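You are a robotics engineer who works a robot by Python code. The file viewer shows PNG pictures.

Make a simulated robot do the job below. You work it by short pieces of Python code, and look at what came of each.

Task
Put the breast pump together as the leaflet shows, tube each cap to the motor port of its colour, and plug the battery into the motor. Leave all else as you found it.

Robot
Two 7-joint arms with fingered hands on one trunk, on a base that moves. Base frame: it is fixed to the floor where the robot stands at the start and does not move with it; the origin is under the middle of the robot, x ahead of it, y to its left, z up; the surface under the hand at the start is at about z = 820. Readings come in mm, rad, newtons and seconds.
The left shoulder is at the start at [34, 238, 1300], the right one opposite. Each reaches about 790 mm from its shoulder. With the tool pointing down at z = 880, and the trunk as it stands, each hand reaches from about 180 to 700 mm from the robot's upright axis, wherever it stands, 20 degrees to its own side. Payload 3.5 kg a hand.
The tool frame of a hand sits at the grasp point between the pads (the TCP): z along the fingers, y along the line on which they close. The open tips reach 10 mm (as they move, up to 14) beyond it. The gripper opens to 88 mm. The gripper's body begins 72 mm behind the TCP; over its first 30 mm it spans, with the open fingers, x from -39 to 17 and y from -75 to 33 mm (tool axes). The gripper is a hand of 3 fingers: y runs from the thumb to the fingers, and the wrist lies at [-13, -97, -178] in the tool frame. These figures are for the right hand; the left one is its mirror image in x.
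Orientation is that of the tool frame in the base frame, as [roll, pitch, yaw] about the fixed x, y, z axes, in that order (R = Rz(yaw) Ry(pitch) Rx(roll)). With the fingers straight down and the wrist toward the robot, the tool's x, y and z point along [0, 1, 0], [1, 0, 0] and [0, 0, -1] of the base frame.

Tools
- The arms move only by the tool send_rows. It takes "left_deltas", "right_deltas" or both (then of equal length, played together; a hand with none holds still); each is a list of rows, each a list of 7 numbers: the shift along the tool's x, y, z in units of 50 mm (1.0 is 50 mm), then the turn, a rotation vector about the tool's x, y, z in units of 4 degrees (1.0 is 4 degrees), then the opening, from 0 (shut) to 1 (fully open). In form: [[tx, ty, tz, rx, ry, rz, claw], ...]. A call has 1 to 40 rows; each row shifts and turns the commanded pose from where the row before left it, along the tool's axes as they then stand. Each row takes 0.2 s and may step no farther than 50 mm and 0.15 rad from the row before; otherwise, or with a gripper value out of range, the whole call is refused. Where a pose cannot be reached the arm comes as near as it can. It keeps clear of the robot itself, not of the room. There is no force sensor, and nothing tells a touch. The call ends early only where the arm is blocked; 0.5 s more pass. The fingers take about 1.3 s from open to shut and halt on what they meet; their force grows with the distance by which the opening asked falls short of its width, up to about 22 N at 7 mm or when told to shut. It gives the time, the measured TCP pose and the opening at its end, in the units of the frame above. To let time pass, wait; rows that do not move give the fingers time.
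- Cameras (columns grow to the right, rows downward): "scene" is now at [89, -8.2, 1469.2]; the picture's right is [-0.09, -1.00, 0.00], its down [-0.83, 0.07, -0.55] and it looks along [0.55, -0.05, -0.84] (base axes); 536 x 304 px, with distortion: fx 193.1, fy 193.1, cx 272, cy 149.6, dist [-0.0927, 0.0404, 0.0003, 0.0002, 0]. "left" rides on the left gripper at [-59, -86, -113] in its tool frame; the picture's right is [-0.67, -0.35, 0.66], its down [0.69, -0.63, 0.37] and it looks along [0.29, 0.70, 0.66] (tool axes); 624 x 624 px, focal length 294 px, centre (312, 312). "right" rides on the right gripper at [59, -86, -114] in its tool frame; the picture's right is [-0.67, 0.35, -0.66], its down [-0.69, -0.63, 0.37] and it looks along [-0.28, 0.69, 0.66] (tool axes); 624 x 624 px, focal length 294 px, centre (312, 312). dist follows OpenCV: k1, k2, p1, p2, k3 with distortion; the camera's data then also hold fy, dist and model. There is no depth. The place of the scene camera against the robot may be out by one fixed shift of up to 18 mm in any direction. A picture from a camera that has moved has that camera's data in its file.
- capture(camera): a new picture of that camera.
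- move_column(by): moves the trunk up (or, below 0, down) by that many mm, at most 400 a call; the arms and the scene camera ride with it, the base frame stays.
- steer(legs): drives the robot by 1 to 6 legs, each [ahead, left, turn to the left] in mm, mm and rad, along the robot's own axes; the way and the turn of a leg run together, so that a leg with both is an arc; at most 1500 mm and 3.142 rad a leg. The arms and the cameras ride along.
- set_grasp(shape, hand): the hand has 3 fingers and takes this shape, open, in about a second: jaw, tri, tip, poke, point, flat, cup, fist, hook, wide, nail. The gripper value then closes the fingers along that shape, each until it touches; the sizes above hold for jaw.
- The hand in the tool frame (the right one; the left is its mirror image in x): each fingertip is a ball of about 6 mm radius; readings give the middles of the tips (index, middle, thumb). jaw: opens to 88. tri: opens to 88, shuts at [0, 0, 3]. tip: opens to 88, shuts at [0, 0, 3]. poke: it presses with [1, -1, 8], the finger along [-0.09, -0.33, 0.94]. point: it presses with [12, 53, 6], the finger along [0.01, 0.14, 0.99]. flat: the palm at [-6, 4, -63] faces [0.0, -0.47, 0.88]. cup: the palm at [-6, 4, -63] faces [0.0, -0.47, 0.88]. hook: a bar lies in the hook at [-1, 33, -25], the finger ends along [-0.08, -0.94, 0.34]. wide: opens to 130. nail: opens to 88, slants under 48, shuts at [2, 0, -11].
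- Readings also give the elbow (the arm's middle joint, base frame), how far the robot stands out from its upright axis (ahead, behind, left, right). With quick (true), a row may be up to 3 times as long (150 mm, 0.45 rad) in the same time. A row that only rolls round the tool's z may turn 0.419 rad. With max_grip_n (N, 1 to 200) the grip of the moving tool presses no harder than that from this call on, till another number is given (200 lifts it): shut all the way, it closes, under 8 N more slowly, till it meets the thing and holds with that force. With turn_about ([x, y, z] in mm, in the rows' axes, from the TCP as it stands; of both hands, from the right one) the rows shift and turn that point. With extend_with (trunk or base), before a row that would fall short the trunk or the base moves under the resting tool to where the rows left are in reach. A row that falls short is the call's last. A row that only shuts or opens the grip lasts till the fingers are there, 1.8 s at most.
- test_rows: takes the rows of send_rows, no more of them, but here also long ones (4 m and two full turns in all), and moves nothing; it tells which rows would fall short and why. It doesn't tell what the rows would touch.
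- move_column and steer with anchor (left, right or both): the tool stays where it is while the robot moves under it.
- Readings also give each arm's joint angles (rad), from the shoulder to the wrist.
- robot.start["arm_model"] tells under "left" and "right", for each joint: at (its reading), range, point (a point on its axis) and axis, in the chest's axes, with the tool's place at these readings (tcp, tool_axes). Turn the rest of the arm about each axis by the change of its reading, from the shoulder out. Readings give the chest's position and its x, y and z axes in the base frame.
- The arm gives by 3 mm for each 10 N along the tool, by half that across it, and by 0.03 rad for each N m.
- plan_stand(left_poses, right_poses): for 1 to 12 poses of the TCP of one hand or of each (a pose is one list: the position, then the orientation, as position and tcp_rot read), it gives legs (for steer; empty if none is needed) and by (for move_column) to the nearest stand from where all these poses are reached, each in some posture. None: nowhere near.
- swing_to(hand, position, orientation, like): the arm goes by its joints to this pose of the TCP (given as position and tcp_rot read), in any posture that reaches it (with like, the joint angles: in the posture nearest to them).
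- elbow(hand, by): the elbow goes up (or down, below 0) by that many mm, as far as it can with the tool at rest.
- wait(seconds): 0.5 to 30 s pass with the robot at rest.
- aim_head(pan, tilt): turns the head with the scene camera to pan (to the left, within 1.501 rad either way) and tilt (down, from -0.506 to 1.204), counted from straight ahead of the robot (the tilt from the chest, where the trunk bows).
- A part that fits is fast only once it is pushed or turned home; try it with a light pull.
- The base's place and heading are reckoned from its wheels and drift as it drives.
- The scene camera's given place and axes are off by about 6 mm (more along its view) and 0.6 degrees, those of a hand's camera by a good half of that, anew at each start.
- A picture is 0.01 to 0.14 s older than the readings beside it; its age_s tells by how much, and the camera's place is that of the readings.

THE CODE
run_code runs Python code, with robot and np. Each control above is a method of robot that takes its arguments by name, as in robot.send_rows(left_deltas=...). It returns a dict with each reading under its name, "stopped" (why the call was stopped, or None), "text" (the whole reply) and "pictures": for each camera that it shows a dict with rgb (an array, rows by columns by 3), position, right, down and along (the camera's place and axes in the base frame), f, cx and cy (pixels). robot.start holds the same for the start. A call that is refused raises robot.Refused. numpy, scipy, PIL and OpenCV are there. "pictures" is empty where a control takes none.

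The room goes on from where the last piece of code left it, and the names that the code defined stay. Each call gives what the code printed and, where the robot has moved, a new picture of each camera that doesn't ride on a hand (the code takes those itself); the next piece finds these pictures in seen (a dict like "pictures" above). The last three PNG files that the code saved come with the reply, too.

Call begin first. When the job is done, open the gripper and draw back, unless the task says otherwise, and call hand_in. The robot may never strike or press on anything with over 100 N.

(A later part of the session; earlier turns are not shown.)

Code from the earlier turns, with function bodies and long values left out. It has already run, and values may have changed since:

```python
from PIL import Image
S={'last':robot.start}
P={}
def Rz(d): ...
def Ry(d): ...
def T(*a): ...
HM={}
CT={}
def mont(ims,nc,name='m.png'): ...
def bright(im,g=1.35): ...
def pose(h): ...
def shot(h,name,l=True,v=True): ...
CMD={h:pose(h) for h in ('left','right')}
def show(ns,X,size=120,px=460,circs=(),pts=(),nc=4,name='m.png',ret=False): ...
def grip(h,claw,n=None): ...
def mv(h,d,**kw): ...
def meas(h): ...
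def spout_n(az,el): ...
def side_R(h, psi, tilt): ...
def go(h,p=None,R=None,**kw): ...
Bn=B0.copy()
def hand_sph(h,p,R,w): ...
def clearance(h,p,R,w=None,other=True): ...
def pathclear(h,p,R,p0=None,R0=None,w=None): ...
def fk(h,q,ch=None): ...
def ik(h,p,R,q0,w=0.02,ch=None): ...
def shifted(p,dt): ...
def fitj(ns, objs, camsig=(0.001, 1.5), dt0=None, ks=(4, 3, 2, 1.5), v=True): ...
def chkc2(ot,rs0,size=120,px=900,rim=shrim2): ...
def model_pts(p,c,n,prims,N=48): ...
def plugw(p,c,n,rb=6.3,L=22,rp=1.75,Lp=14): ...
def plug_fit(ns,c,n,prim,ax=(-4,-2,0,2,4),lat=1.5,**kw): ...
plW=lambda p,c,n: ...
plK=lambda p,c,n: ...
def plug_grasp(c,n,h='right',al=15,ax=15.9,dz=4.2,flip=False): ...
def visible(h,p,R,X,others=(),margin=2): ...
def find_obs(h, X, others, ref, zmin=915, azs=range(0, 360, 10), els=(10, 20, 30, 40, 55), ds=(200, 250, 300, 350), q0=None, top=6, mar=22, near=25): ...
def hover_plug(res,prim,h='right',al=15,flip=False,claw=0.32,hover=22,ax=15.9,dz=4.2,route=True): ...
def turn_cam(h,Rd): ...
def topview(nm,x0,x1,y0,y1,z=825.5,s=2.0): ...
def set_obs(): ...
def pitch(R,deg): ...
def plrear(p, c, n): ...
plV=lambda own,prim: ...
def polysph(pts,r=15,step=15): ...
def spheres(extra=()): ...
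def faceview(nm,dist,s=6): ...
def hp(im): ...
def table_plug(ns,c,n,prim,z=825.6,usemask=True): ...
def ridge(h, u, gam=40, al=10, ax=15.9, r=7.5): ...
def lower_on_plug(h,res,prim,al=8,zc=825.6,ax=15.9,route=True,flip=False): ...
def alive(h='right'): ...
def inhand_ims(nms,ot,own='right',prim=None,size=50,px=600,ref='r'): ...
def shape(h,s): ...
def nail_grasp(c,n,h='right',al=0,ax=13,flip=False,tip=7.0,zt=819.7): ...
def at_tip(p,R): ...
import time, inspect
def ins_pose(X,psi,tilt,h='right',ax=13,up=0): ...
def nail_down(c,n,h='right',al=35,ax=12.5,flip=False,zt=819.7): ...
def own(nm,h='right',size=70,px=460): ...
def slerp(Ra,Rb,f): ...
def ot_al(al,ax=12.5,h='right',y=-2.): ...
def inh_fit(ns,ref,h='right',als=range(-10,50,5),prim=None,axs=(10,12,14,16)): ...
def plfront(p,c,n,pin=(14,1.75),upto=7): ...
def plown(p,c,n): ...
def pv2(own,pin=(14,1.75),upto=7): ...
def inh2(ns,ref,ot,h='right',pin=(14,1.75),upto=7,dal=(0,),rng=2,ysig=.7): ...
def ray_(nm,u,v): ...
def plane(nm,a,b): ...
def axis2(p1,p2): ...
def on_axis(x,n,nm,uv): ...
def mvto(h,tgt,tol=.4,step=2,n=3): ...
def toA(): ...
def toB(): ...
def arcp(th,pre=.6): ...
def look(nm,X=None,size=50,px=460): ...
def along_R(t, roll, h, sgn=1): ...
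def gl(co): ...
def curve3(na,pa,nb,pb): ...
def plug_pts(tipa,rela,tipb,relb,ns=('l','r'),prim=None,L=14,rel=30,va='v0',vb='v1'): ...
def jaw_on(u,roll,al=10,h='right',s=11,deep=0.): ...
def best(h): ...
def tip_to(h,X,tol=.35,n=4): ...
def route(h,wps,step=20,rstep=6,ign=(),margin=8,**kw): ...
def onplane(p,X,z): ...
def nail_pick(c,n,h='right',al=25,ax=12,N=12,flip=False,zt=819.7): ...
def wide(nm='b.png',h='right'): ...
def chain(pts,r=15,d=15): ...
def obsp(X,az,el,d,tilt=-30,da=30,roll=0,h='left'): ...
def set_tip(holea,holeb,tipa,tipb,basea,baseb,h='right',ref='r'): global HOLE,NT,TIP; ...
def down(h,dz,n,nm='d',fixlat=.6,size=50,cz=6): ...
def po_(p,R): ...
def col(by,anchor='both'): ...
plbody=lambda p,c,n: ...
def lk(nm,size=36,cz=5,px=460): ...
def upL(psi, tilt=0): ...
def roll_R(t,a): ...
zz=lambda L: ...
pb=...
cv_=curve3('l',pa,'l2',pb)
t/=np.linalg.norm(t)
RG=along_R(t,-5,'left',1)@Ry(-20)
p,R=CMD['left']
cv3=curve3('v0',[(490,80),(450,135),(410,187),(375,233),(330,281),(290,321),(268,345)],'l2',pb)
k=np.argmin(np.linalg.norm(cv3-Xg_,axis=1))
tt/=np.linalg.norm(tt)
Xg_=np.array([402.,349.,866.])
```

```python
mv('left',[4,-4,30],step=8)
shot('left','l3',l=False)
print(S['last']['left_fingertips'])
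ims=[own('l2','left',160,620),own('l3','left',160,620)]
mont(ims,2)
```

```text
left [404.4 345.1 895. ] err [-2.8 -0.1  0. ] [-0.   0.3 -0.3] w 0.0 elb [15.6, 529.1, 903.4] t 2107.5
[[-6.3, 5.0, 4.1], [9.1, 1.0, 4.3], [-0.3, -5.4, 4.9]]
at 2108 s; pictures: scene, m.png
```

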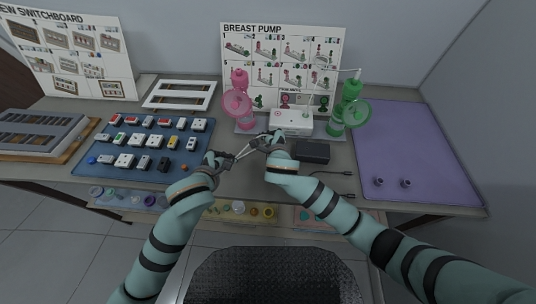

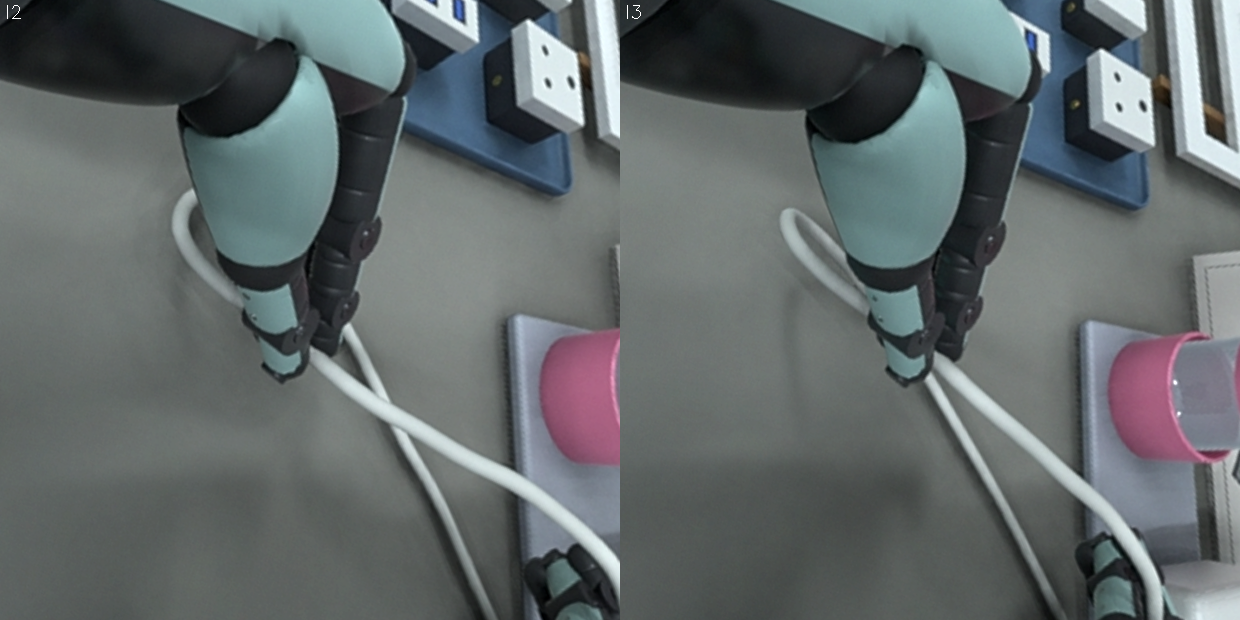

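```python
p,R=CMD['right']
print(clearance('right',p+[-5,0,-22],R,w=26))
mv('right',[-5,0,-22],step=8,q=True)
grip('right',0.3)
p,R=CMD['right']
w1=p+np.array([-25,-30,10.]);w2=p+np.array([-45,-55,45.])
print(pathclear('right',w1,R),pathclear('right',w2,R,w1,R))
go('right',w1,step=6);wide('a.png')
go('right',w2,step=8);wide('b.png')
```

```text
{'g': np.float64(151.6613868527518), 'p': np.float64(63.0204931729577), 'motor': np.float64(22.298989870972477), 'blue': np.float64(156.9615463906809), 'batt': np.float64(38.30889329883901), 'tg': np.float64(103.04108161187622), 'table': np.float64(12.480478728696994), 'wall': np.float64(569.1518762718672), 'leaf': np.float64(128.86853051475646), 'back': np.float64(331.17836164160974), 'other': np.float64(53.44680647574154)}
grip right 26.8 [[4.6, 18.3, 3.0], [-10.4, 17.9, 3.2], [-0.3, -20.1, 2.4]] None
{'g': 125, 'p': 63, 'motor': 22, 'blue': 157, 'batt': 26, 'tg': 102, 'table': 12, 'wall': 538, 'leaf': 129, 'back': 331, 'other': 53} {'g': 97, 'p': 102, 'motor': 43, 'blue': 187, 'batt': 26, 'tg': 103, 'table': 22, 'wall': 512, 'leaf': 154, 'back': 354, 'other': 56}
right [477.8 237.  860.3] err [-0.2  1.   0.3] [-0.1 -0.1  0.2] w 26.8 elb [133.4, -47.8, 916.0] t 2113.3
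right [456.5 210.5 894. ] err [-1.5 -0.5 -1. ] [-0.1 -0.1  0.2] w 26.8 elb [115.8, -68.0, 913.7] t 2115.1
at 2115 s; pictures: scene, a.png, b.png
```

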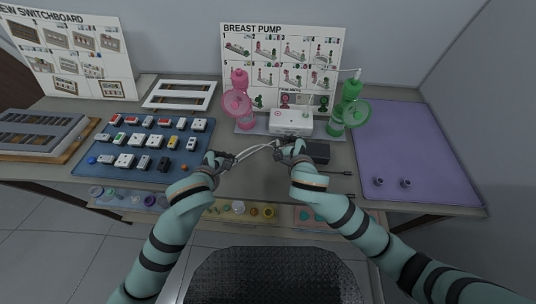

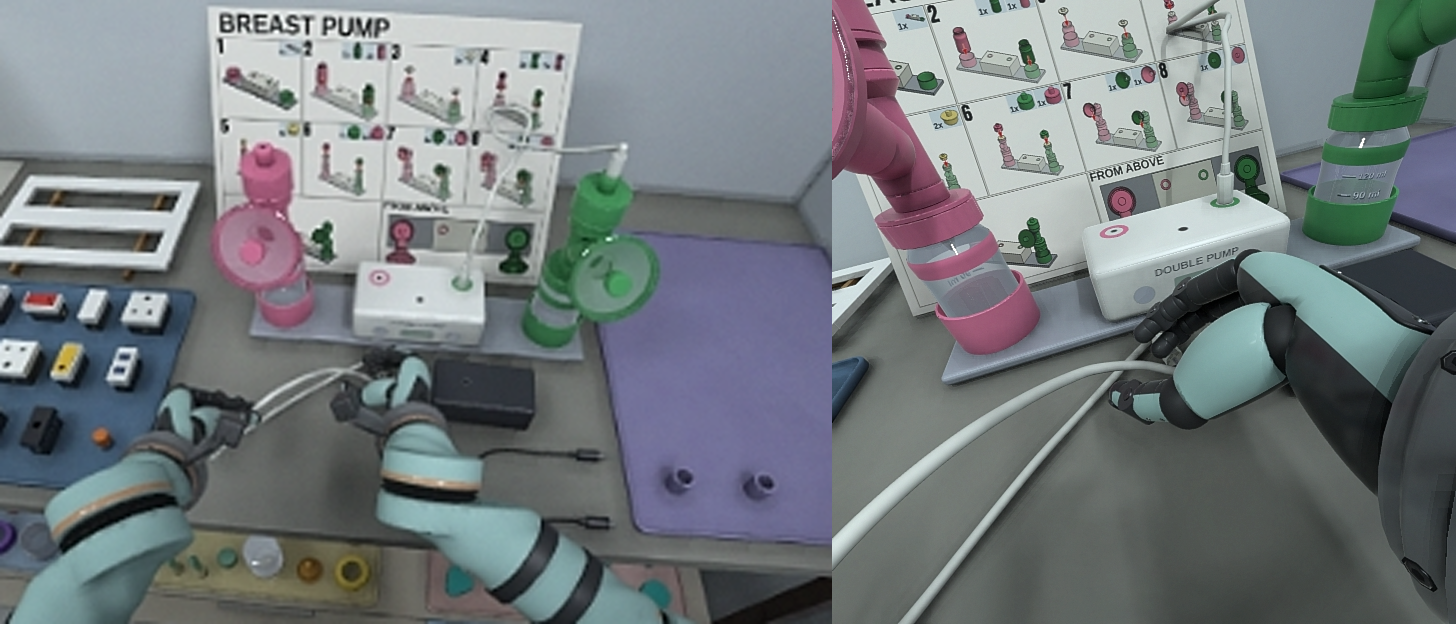

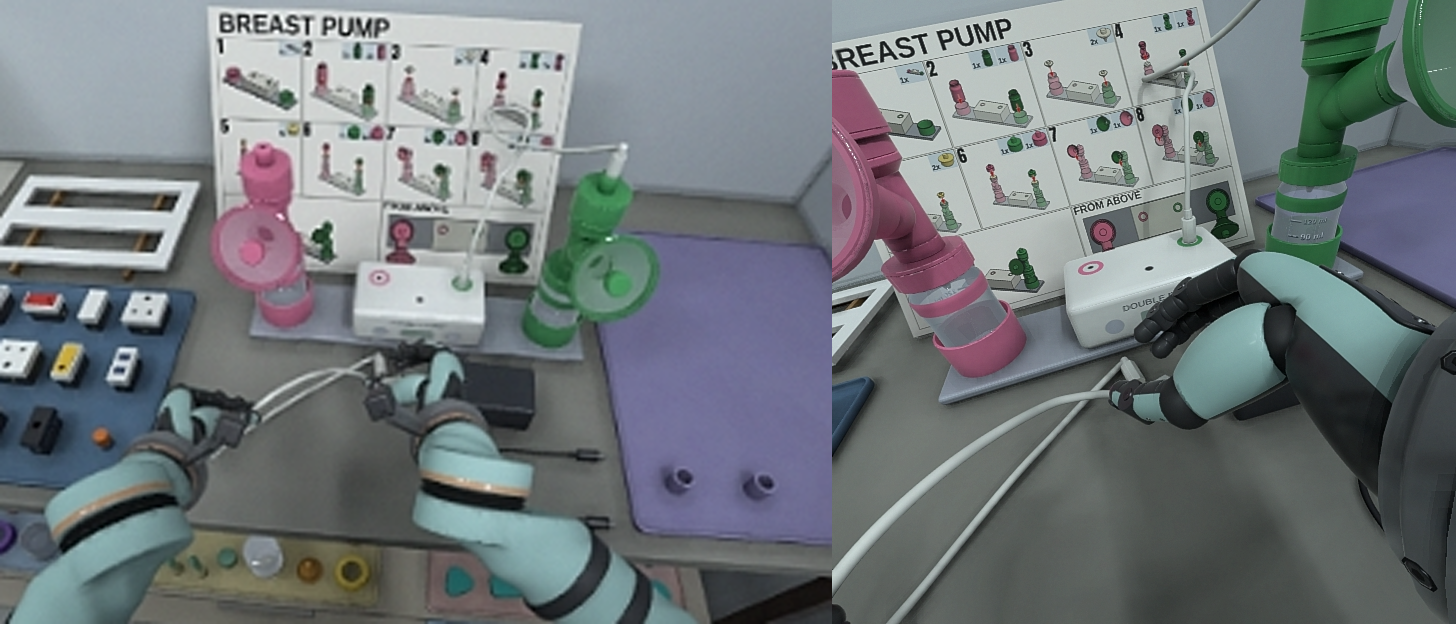

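```python
Xp=np.array(Bn[1])+[0,0,6]
PLf=(np.array([600,214,1090.]),upL(10,20))
old=CMD['left'];CMD['left']=PLf
qR=np.array(S['last']['right_joint angles'])
out=[]
for az in range(140,260,10):
  best_=[]
  for el in (12,20,28):
    for d in (180,210,240,280):
      for tilt in (-30,-45,-60,-75):
        for da in (-10,10,25,40):
          for roll in (0,-30,30,60):
            p,R=obsp(Xp,az,el,d,tilt,da,roll,'right');u=spout_n(az,el);v=CT['right'][1].T@R.T@(-u)
            if v[2]<=0: continue
            uv=312+294*v[:2]/v[2]
            if uv.min()<70 or uv.max()>554: continue
            ui=uv.astype(int)
            if HM['right'][ui[1]-45:ui[1]+35,ui[0]-40:ui[0]+40].any(): continue
            A,r=hand_sph('right',p,R,10)
            if (A[:,2]-r).min()<840: continue
            dd=(np.linalg.norm(A[:,:2]-Xp[:2],axis=1)-r).min()
            if dd<55: continue
            best_.append((d*v[2]+el,el,d,tilt,da,roll,p,R,dd))
  best_.sort(key=lambda a:a[0]);k=0
  for a in best_[:400]:
    c=clearance('right',a[6],a[7],w=10)
    if min(c.values())<20: continue
    q,e=ik('right',a[6],a[7],qR);el_=fk('right',q)[2][3]
    if e<.05 and q[5]<-.3 and q[3]<2.42 and (el_[2]>900 or el_[0]<200):
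        print(az,round(a[0]),a[1:6],np.round(a[6]),round(a[8]),np.round(q,1),np.round(el_));k+=1
        if k>=2:break
CMD['left']=old
```

```text
140 151 (12, 180, -75, -10, 30) [523. 186. 939.] 69 [ 0.7 -0.3 -0.7  0.9 -0.9 -2.2  3. ] [194. 103. 965.]
140 152 (12, 180, -60, 10, 0) [511. 182. 942.] 79 [ 0.7 -0.2 -0.8  1.1 -0.6 -2.3  2.4] [201.  99. 968.]
150 147 (20, 180, -75, -10, 30) [535. 170. 963.] 66 [ 0.6 -0.  -0.9  1.2 -0.8 -2.1  2.8] [202.  38. 949.]
150 151 (12, 180, -75, -10, 30) [529. 174. 939.] 69 [ 0.6 -0.1 -0.9  1.2 -0.8 -2.1  2.8] [196.  45. 947.]
160 147 (20, 180, -75, -10, 30) [544. 160. 963.] 66 [ 0.6  0.1 -0.9  1.4 -0.8 -1.9  2.7] [204. -10. 945.]
160 151 (12, 180, -75, -10, 30) [538. 162. 939.] 69 [ 0.6  0.1 -1.   1.3 -0.8 -1.9  2.8] [197.  -4. 941.]
170 147 (20, 180, -75, -10, 30) [554. 151. 963.] 66 [ 0.6  0.3 -1.   1.5 -0.8 -1.7  2.7] [208. -53. 951.]
170 151 (12, 180, -75, -10, 30) [548. 152. 939.] 69 [ 0.6  0.3 -1.   1.5 -0.8 -1.7  2.8] [202. -49. 947.]
180 166 (12, 210, -75, -10, 0) [534. 180. 984.] 60 [ 0.7  0.6 -1.2  1.7 -0.9 -1.4  2.3] [ 234. -125.  995.]
180 168 (20, 210, -75, -10, 30) [538. 144. 973.] 83 [ 0.6  0.4 -1.   1.7 -0.8 -1.5  2.6] [ 198. -100.  957.]
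190 152 (12, 210, -75, -10, -30) [ 528.  218. 1001.] 58 [ 0.9  0.7 -1.4  1.8 -1.  -1.   2. ] [ 273. -157. 1063.]
190 166 (12, 210, -75, -10, 0) [541. 169. 984.] 60 [ 0.7  0.7 -1.2  1.7 -1.  -1.2  2.5] [ 238. -155. 1019.]
200 152 (12, 210, -75, -10, -30) [ 528.  206. 1001.] 58 [ 1.   0.8 -1.5  1.8 -1.3 -0.9  2.4] [ 279. -174. 1095.]
200 172 (12, 240, -75, -10, -30) [ 501.  196. 1007.] 87 [ 0.9  0.9 -1.4  1.9 -1.3 -0.9  2.3] [ 261. -194. 1091.]
210 199 (12, 280, -75, -10, -30) [ 472.  159. 1016.] 126 [ 1.   1.1 -1.5  1.9 -1.6 -0.9  2.7] [ 248. -227. 1132.]
210 217 (12, 280, -75, -10, 0) [501. 117. 999.] 125 [ 0.8  1.  -1.3  1.8 -1.4 -1.   3. ] [ 219. -230. 1085.]
at 2115 s; pictures: none, as the robot has not moved
```

```python
route('right',[(np.array([420,130,935.]),side_R('right',55,25))],claw=0.1)
pl,Rl=CMD['left'];Rf_=upL(0,20)
wps=[(np.array([420,325,950.]),slerp(Rl,Rf_,.3)),(np.array([435,290,1010.]),slerp(Rl,Rf_,.6))]
q=np.array(S['last']['left_joint angles'])
for w in wps+[(np.array([470,250,1090.]),Rf_)]:
    q,e=ik('left',*w,q);print(np.round(q,2),round(e,2),{k:round(v) for k,v in clearance('left',*w).items() if v<60})
route('left',wps,step=10,rstep=4)
wide('b.png');shot('left','l4',l=False);mont([own('l4','left',160,620),bright(P['l4']['rgb'],1.3)[:620,:620]],2)
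```

```text
1 rows: every row is in reach
right [418.7 128.8 933.9] [0.096, 0.621, -0.668, 2.295, -0.061, -1.066, 2.454] [69.2, -172.1, 948.6] 8.8
[ 0.22  0.47 -0.71  2.35  0.04 -1.5   1.63] 0.0 {}
[ 0.59  0.66 -0.92  2.39  0.12 -1.5   1.14] 0.0 {'p': 58}
[ 1.22  0.91 -1.18  2.33  0.48 -1.17  0.31] 0.0 {}
4 rows: every row is in reach
left [ 431.9  289.8 1011.3] [0.599, 0.67, -0.934, 2.407, 0.122, -1.518, 1.15] [201.9, 621.8, 996.4] 0.0
at 2123 s; pictures: scene, b.png, m.png
```

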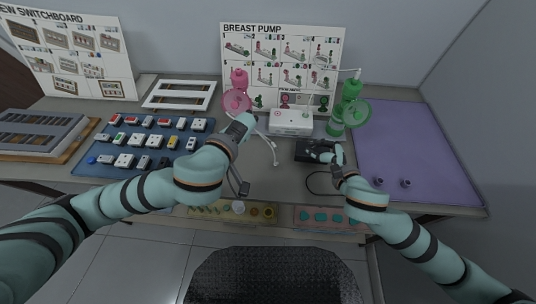

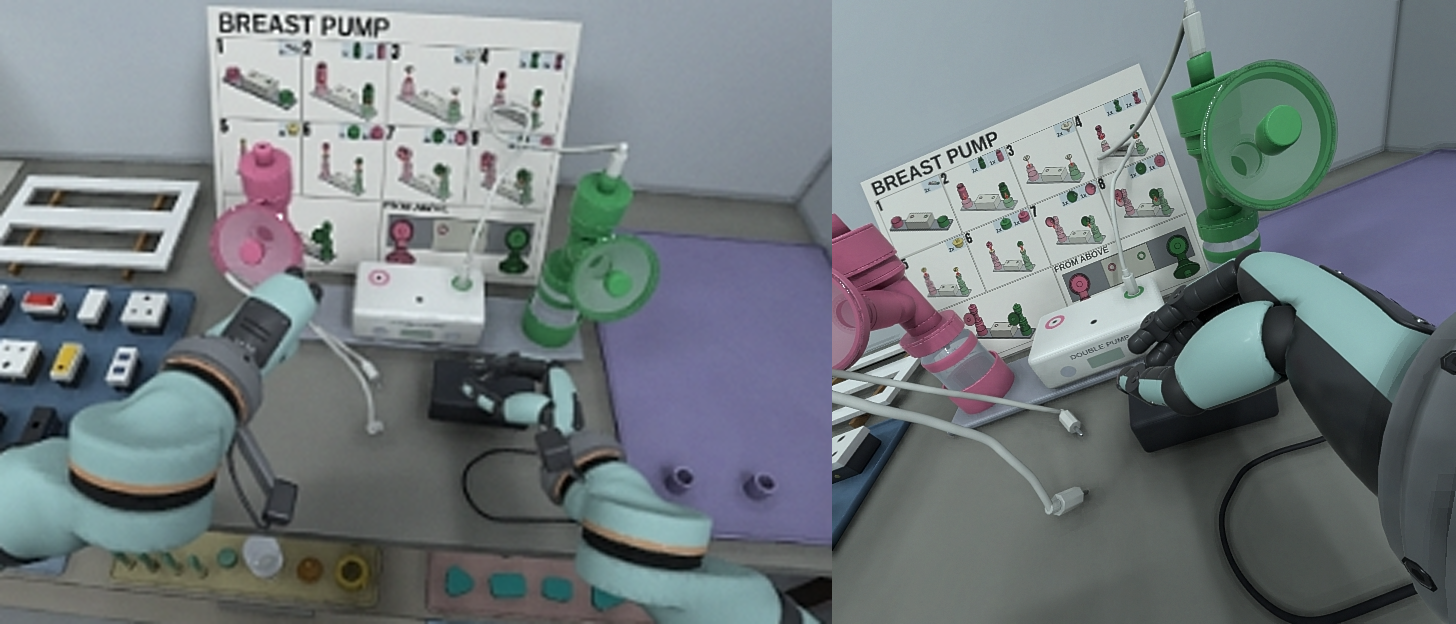

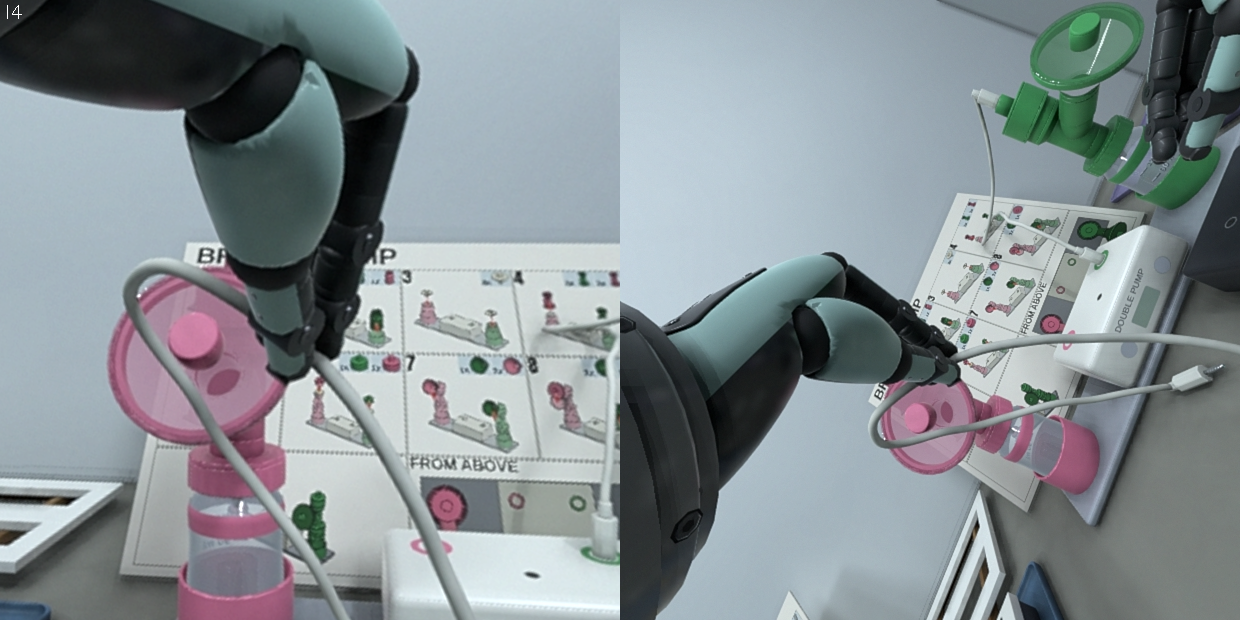

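```python
route('left',[(np.array([450,265,1060.]),slerp(Rl,Rf_,.85)),(np.array([470,250,1100.]),Rf_)],step=10,rstep=4)
robot.wait(seconds=1.5)
shot('right','r',l=False);shot('left','l4',l=False)
Image.fromarray(np.hstack([bright(P['l4']['rgb'],1.3),bright(P['r']['rgb'],1.3)])).save('b.png')
```

```text
3 rows: every row is in reach
left [ 467.   248.  1101.6] [1.274, 0.929, -1.194, 2.36, 0.52, -1.203, 0.351] [298.9, 635.2, 1175.1] 0.0
at 2130 s; pictures: scene, b.png
```

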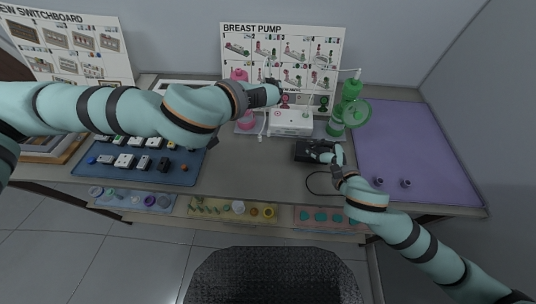

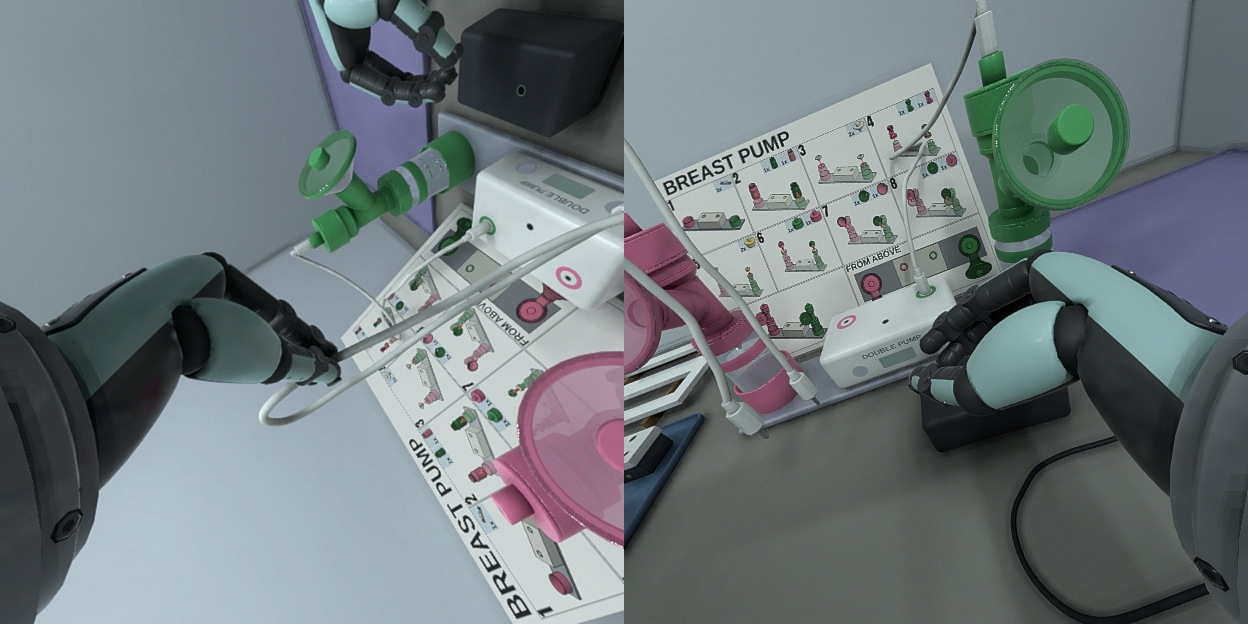

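```python
X0=np.array([470,245,890.])
pa_=obsp(X0,200,12,190,-60,10,0,'right');pb_=obsp(X0,250,12,200,-30,25,0,'right')
p,R=CMD['right']
route('right',[(p+np.array([-10,10,0]),Rz(20)@R)])
shot('right','r2',l=False)
route('right',[(p+np.array([30,-10,0]),Rz(45)@R)])
shot('right','r3',l=False)
Image.fromarray(np.hstack([bright(P['r2']['rgb'],1.3),bright(P['r3']['rgb'],1.3)])).save('b.png')
print([P[n]['position'] for n in ('r','r2','r3')])
```

```text
1 rows: every row is in reach
right [409.8 140.1 935.4] [0.25, 0.909, -0.75, 2.248, 0.115, -0.667, 2.33] [109.0, -234.4, 1005.9] 8.8
!!CLEAR [450. 120. 935.] {'g': -14}
Traceback (most recent call last):
  File "code378", line 6, in <module>
    route('right',[(p+np.array([30,-10,0]),Rz(45)@R)])
    ~~~~~^^^^^^^^^^^^^^^^^^^^^^^^^^^^^^^^^^^^^^^^^^^^^
  File "code277", line 5, in route
    if bad: print('!!CLEAR',np.round(w[0]),bad);raise RuntimeError('clearance')
                                                ^^^^^^^^^^^^^^^^^^^^^^^^^^^^^^^
RuntimeError: clearance
at 2132 s; pictures: scene
```

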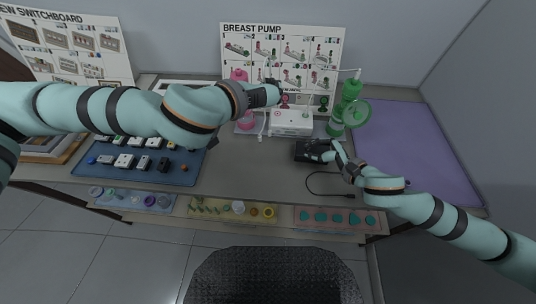

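```python
Image.fromarray(np.hstack([bright(P['r']['rgb'],1.3),bright(P['r2']['rgb'],1.3)])).save('b.png')
print([P[n]['position'] for n in ('r','r2')])
show(['r','r2'],[475,248,905.],size=140,px=620)
```

```text
[array([ 303.79,  117.82, 1036.13]), array([ 304.19,   89.94, 1038.13])]
at 2132 s; pictures: b.png, m.png
```

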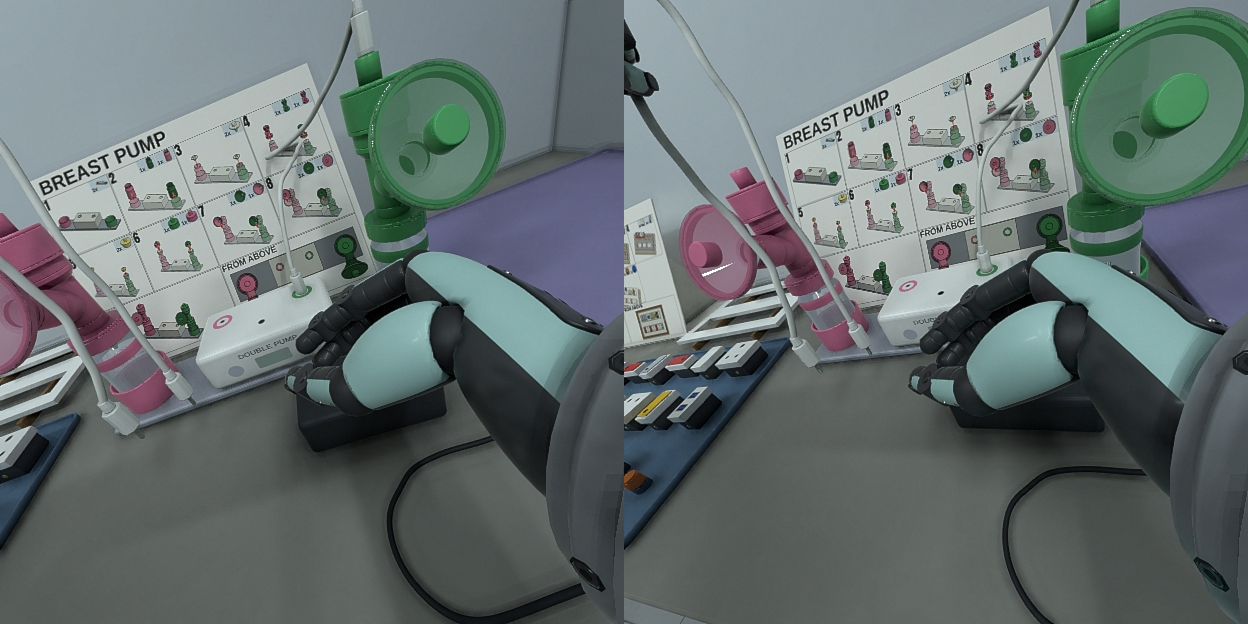

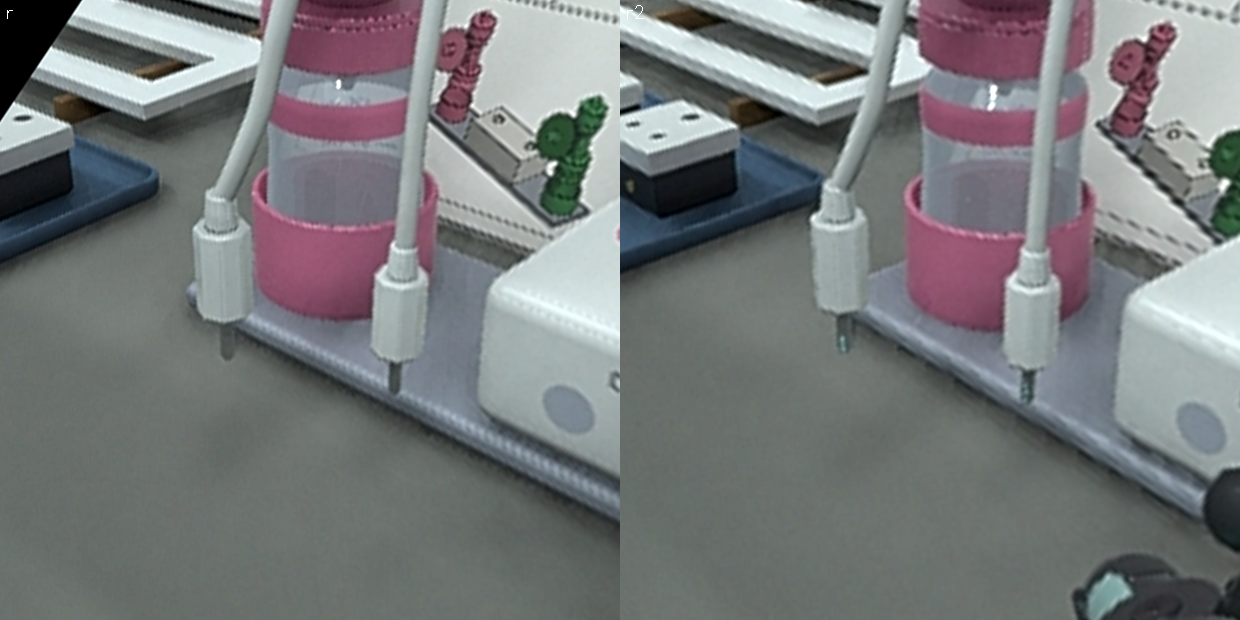

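```python
a=T('v0',228,358,'v1',223,352);b=T('v0',394,392,'v1',407,402);print(a,b)
a2=T('v0',222,200,'v1',218,188);b2=T('v0',405,250,'v1',416,252);print(a2,b2)
print(CMD['left'][0])
# sway
fr=[]
for i in range(6):
    shot('right','s%d'%i,l=False);fr+=show(['s%d'%i],a[0]+[0,0,12],size=50,px=300,ret=True,pts=[a[0]])
mont(fr,6)
```

```text
(array([453.28, 253.68, 901.16]), array([0.04, 0.04])) (array([513.84, 248.71, 859.91]), array([0.17, 0.17]))
(array([452.01, 251.97, 940.58]), array([0.55, 0.55])) (array([506.97, 243.15, 908.7 ]), array([0.54, 0.54]))
[ 470.  250. 1100.]
at 2132 s; pictures: m.png
```

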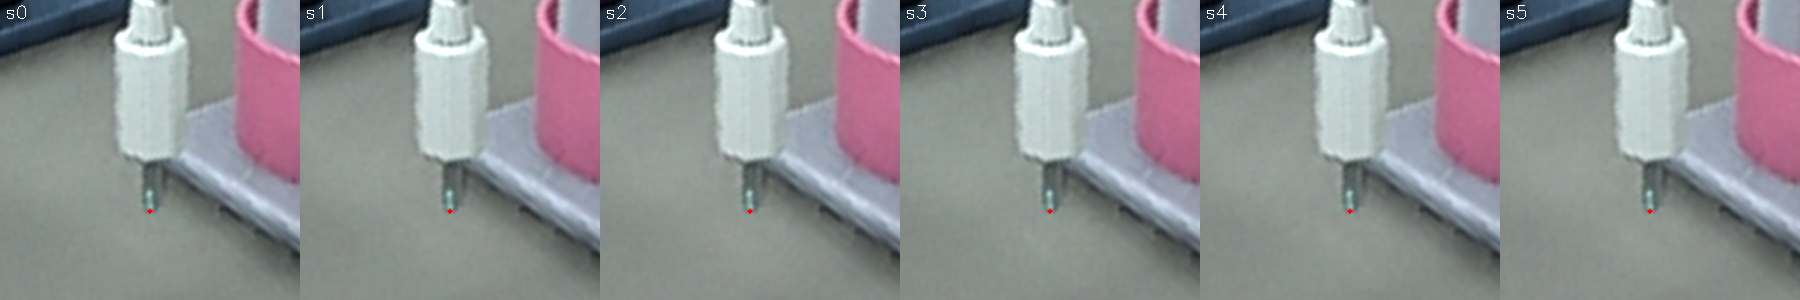

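```python
Xc=np.array([596.9,327.6,1052.7])
oF=b[0]-pose('left')[0];oN=a[0]-pose('left')[0];print(oF,oN)
q=np.array(S['last']['left_joint angles'])
for psi in (0,-25,-45):
    p=Xc+[0,0,20]-Rz(psi)@oF;q_,e=ik('left',p,upL(psi,20),q);print(psi,np.round(p),np.round(q_,2),round(e,2),np.round(fk('left',q_)[2][3]),{k:round(v) for k,v in clearance('left',p,upL(psi,20)).items() if v<80})
def robs(X,azs,els=(10,16),ds=(170,200,230),rad=55,zmin=840,k_=1,avoid=()):
  qR=np.array(S['last']['right_joint angles']);res={}
  for az in azs:
    best_=[]
    for el in els:
      for d in ds:
        for tilt in (-30,-45,-60,-75):
          for da in (-10,10,25,40):
            for roll in (0,-30,30,60):
              p,R=obsp(X,az,el,d,tilt,da,roll,'right');u=spout_n(az,el);v=CT['right'][1].T@R.T@(-u)
              if v[2]<=0: continue
              uv=312+294*v[:2]/v[2]
              if uv.min()<80 or uv.max()>544: continue
              ui=uv.astype(int)
              if HM['right'][ui[1]-45:ui[1]+35,ui[0]-40:ui[0]+40].any(): continue
              A,r=hand_sph('right',p,R,10)
              if (A[:,2]-r).min()<zmin: continue
              dd=min((np.linalg.norm(A[:,:2]-np.array(Y)[:2],axis=1)-r).min() for Y in [X]+list(avoid))
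              if dd<rad: continue
              best_.append((d*v[2]**.5+el,el,d,tilt,da,roll,p,R,dd))
    best_.sort(key=lambda a:a[0]);k=0
    for a in best_[:400]:
      c=clearance('right',a[6],a[7],w=10)
      if min(c.values())<20: continue
      q,e=ik('right',a[6],a[7],qR);el_=fk('right',q)[2][3]
      if e<.05 and q[5]<-.3 and q[3]<2.42 and abs(q[6])<2.85 and (el_[2]>900 or el_[0]<200) and el_[1]>-290:
        print(az,round(a[0]),a[1:6],np.round(a[6]),round(a[8]),np.round(q,1),np.round(el_));k+=1;res.setdefault(az,(a[6],a[7]))
        if k>=k_:break
  return res
old=CMD['left'];CMD['left']=(Xc+[0,0,0]-Rz(-45)@oF,upL(-45,20))
RO=robs(Xc+[0,0,5],range(150,270,10),avoid=[Xc+Rz(-45)@(oN-oF)],rad=45)
CMD['left']=old
```

```text
[  46.87    1.01 -241.49] [ -13.68    5.99 -200.24]
0 [ 550.  327. 1314.] [ 1.59  1.18 -0.89  1.97  1.41 -0.94 -0.35] 0.0 [ 266.  668. 1287.] {}
-25 [ 554.  346. 1314.] [ 1.2   0.82 -0.19  1.7   2.03 -1.4  -1.12] 0.0 [ 303.  627. 1168.] {}
-45 [ 563.  360. 1314.] [ 1.89  1.23 -1.51  1.35 -0.4   1.21  0.23] 0.0 [ 253.  659. 1337.] {}
150 161 (10, 170, -75, -10, 30) [ 534.  283. 1101.] 65 [ 0.9 -0.3 -0.8  1.2 -0.8 -2.1  2.5] [ 235.  133. 1013.]
160 157 (10, 170, -30, 25, 0) [ 491.  252. 1032.] 95 [ 0.9 -0.4 -0.6  1.4  0.  -2.6  2.2] [ 224.  145. 1013.]
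170 157 (10, 170, -30, 25, 0) [ 506.  234. 1032.] 103 [ 0.8 -0.3 -0.6  1.6 -0.2 -2.3  1.8] [211. 126. 989.]
180 157 (10, 170, -30, 25, 0) [ 523.  220. 1032.] 112 [ 0.8 -0.1 -0.6  1.7 -0.  -2.2  1.7] [233.  78. 982.]
190 157 (10, 170, -30, 25, 0) [ 543.  209. 1032.] 116 [ 0.8  0.1 -0.7  1.8  0.2 -2.1  1.7] [263.  20. 993.]
200 157 (10, 170, -30, 25, 0) [ 565.  201. 1032.] 116 [ 0.9  0.3 -0.8  1.8  0.4 -1.9  1.7] [ 296.  -44. 1032.]
210 157 (10, 170, -30, 25, 0) [ 587.  198. 1032.] 116 [ 1.1  0.5 -0.9  1.8  0.5 -1.6  1.7] [ 314.  -90. 1078.]
220 157 (10, 170, -30, 25, 0) [ 610.  198. 1032.] 116 [ 1.2  0.7 -1.   1.7  0.6 -1.2  1.5] [ 321. -115. 1115.]
230 157 (10, 170, -30, 25, 0) [ 632.  202. 1032.] 116 [ 1.3  0.7 -1.2  1.6  0.6 -0.9  1.4] [ 329. -123. 1152.]
240 157 (10, 170, -30, 25, 0) [ 653.  210. 1032.] 116 [ 1.6  0.8 -1.6  1.4  0.5 -0.4  1.5] [ 343. -106. 1225.]
250 165 (10, 170, -30, 40, -30) [ 670.  237. 1041.] 89 [ 1.2  0.4 -0.7  1.1  1.4 -0.8 -0.3] [ 333.  -53. 1102.]
260 166 (16, 170, -45, 40, -30) [ 690.  259. 1097.] 86 [ 1.2  0.2 -0.2  1.   1.6 -1.  -0.9] [ 332.    2. 1089.]
at 2132 s; pictures: none, as the robot has not moved
```

```python
psi=-15;RL=upL(psi,20);pL=Xc+[0,0,35]-Rz(psi)@oF;print(pL)
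route('left',[(np.array([490,245,1220.]),Rf_),(np.array([510,255,pL[2]]),Rf_),(pL,RL)],step=12,rstep=3)
oa=obsp(Xc+[0,0,5],170,10,180,-30,25,0,'right');ob=obsp(Xc+[0,0,5],228,10,180,-30,25,0,'right');om=obsp(Xc+[0,0,5],200,10,180,-30,25,0,'right')
p,R=CMD['right']
route('right',[(np.array([430,180,1000.]),slerp(R,oa[1],.5)),oa])
shot('right','la');print(P['la']['position'])
Image.fromarray(bright(P['la']['rgb'],1.2)).save('b.png')
show(['la'],Xc+[0,0,25],size=120,px=620,pts=[Xc])
```

```text
[ 551.36  338.76 1329.19]
3 rows: every row is in reach
left [ 548.8  339.5 1329.6] [1.602, 1.281, -0.911, 1.834, 1.998, -0.74, -1.058] [246.2, 685.7, 1294.8] 0.0
4 rows: every row is in reach
right [ 496.3  237.  1033.4] [0.927, -0.112, -0.778, 1.614, 0.569, -2.882, 2.45] [261.5, 80.8, 1008.8] 8.8
loc 101 dt [-0.9   0.08  0.71] dr [-0.04 -0.07 -0.04] rms 0.031
[ 421.77  362.1  1084.22]
at 2144 s; pictures: scene, b.png, m.png
```

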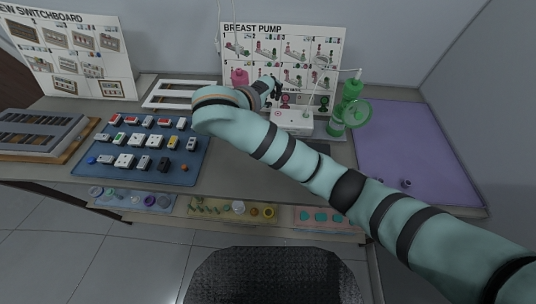

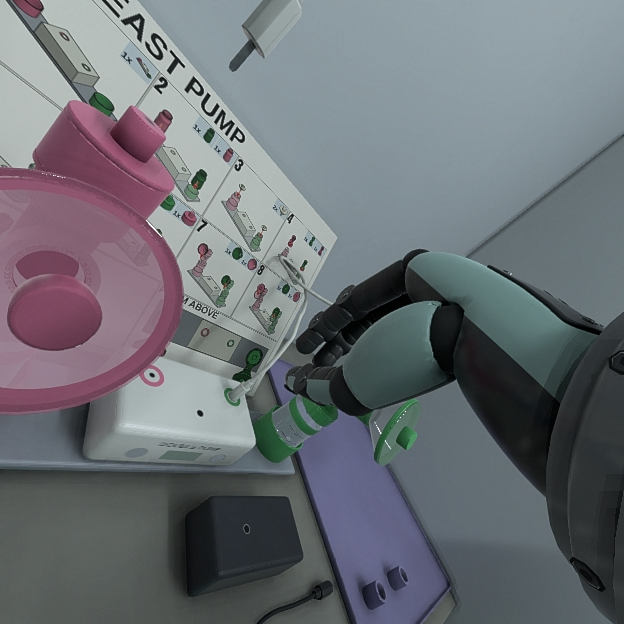

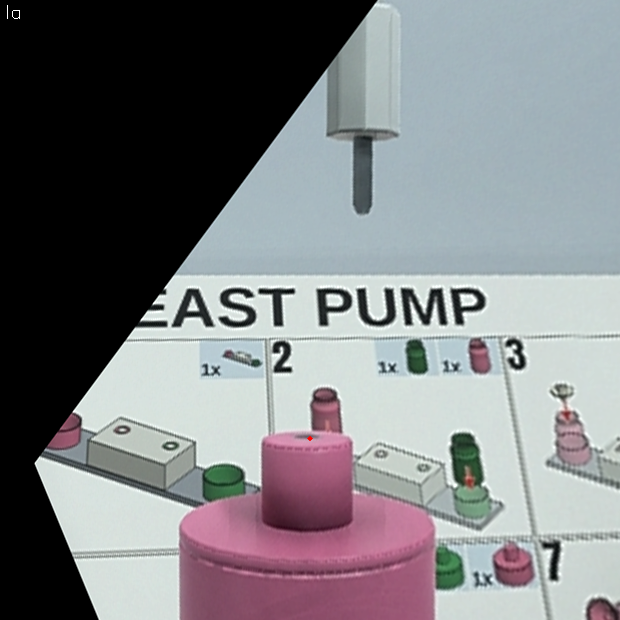

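```python
route('right',[om,ob])
shot('right','lb');print(P['lb']['position'])
show(['la','lb'],Xc+[0,0,25],size=90,px=620,pts=[Xc])
```

```text
3 rows: every row is in reach
right [ 621.3  194.4 1033.3] [1.295, 0.78, -1.208, 1.698, 0.586, -0.953, 1.492] [324.8, -134.5, 1159.9] 8.8
loc 99 dt [-1.02  0.6   0.21] dr [-0.03  0.04  0.08] rms 0.031
[ 475.08  197.58 1084.12]
at 2147 s; pictures: scene, m.png
```

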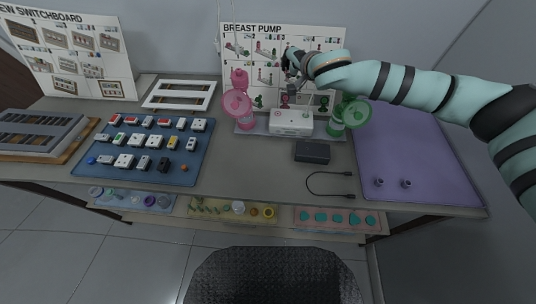

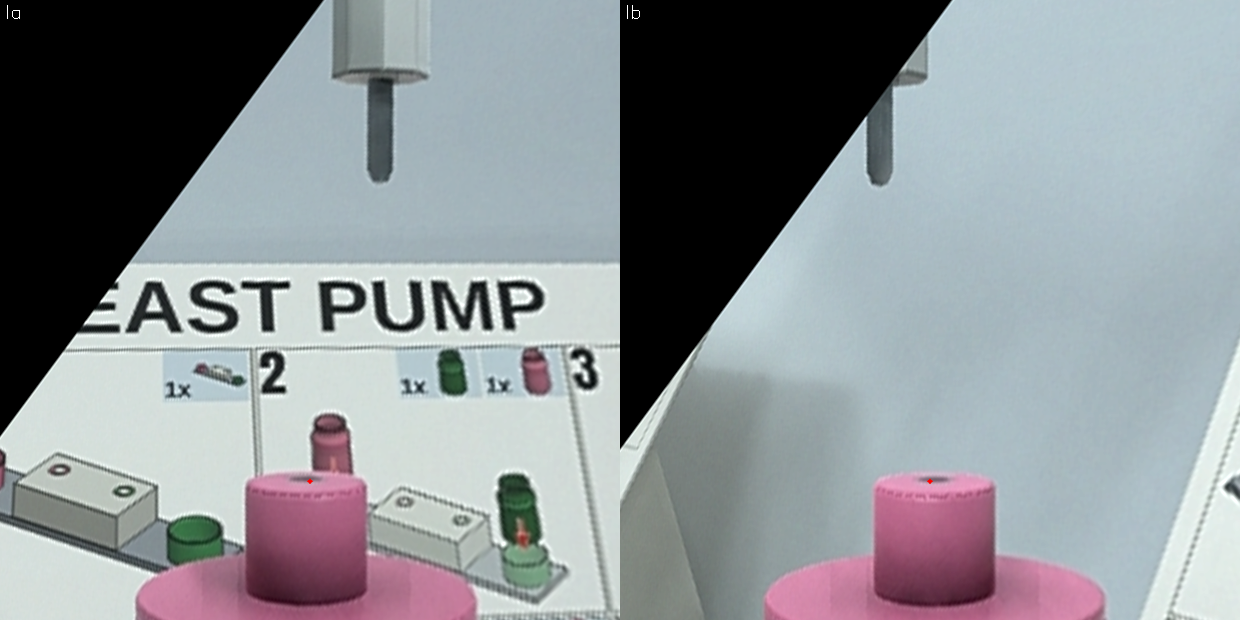

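```python
hl=T('v0',306.5,480,'v1',315,480);tp=T('v0',380,182,'v1',259.5,186);print(hl,tp)
HOLE=hl[0].copy();d=HOLE+[0,0,4]-tp[0];print(d)
mv('left',[d[0],d[1],0],step=3,q=True);mv('left',[0,0,d[2]],step=5,q=True);robot.wait(seconds=2)
def burst(n=5,size=30,px=300,cz=5,dt=0.0):
    fr=[]
    for i in range(n):
        shot('right','s%d'%i,v=False);fr+=show(['s%d'%i],HOLE+[0,0,cz],size=size,px=px,ret=True,pts=[HOLE,HOLE+[0,0,4]])
        if dt: time.sleep(dt)
    return fr
mont(burst(6,dt=.1),6)
```

```text
(array([ 598.19,  327.8 , 1052.61]), array([0.02, 0.02])) (array([ 581.65,  321.02, 1094.92]), array([0.32, 0.32]))
[ 16.53   6.78 -38.31]
at 2154 s; pictures: scene, m.png
```

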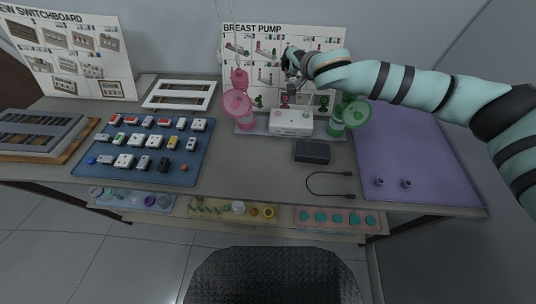

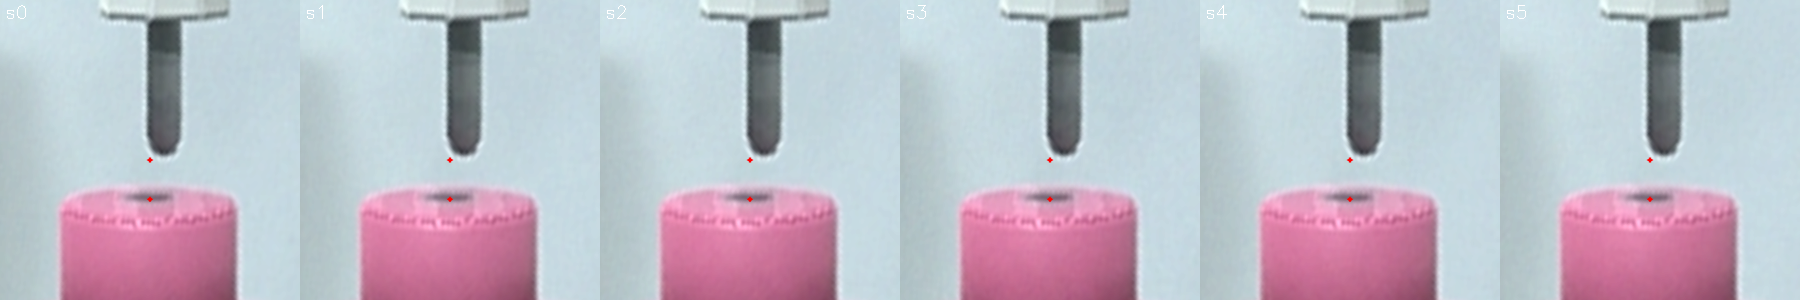

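```python
rb_=P['v0']['right'].copy();print(rb_)
mv('left',-rb_*1.5,step=1,q=True);robot.wait(seconds=1.5)
shot('right','lb',v=False)
oa=obsp(Xc+[0,0,5],175,10,185,-30,25,0,'right')
route('right',[om,oa]);shot('right','la',v=False)
show(['la','lb'],HOLE+[0,0,5],size=30,px=600,pts=[HOLE,HOLE+[0,0,4]])
```

```text
[ 0.73 -0.69  0.  ]
2 rows: every row is in reach
right [ 500.3  226.6 1033. ] [0.935, -0.014, -0.819, 1.705, 0.632, -2.815, 2.395] [275.0, 59.2, 1010.3] 8.8
at 2159 s; pictures: scene, m.png
```

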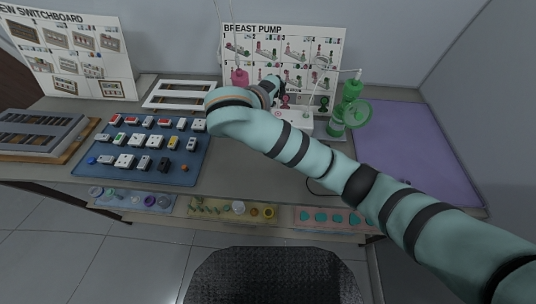

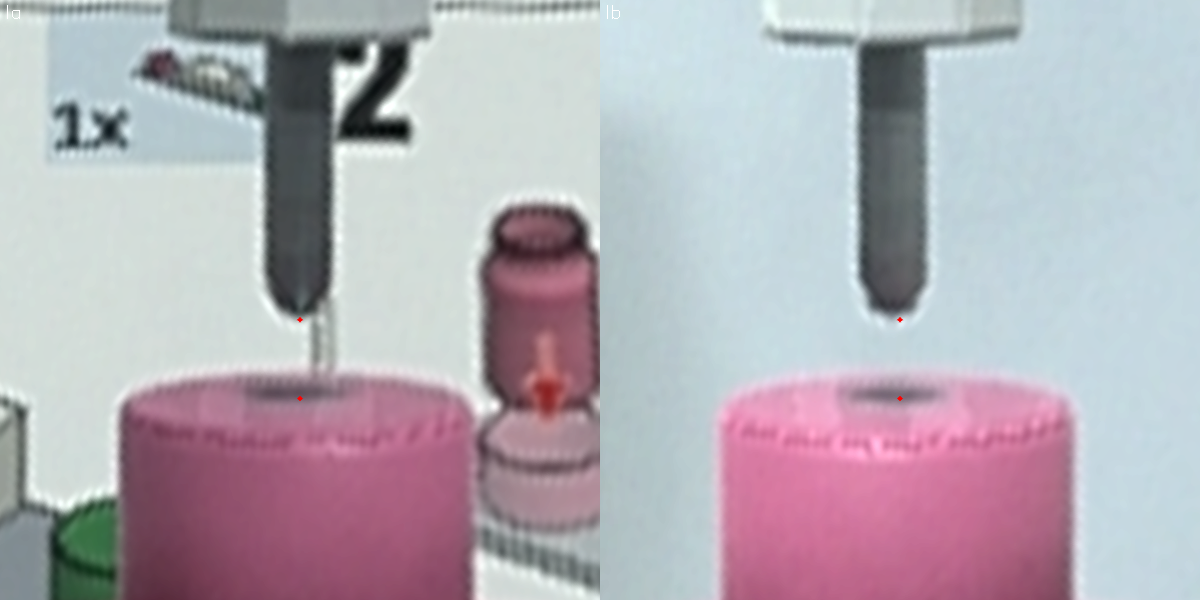

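```python
ims=[]
for i,dz in enumerate((2.5,2,2,2.5,2.5,2)):
    mv('left',[0,0,-dz],step=1,q=True);shot('right','d%d'%i,v=False);ims+=show(['d%d'%i],HOLE+[0,0,10],size=44,px=400,ret=True,pts=[HOLE])
mont(ims,3)
```

```text
at 2166 s; pictures: scene, m.png
```

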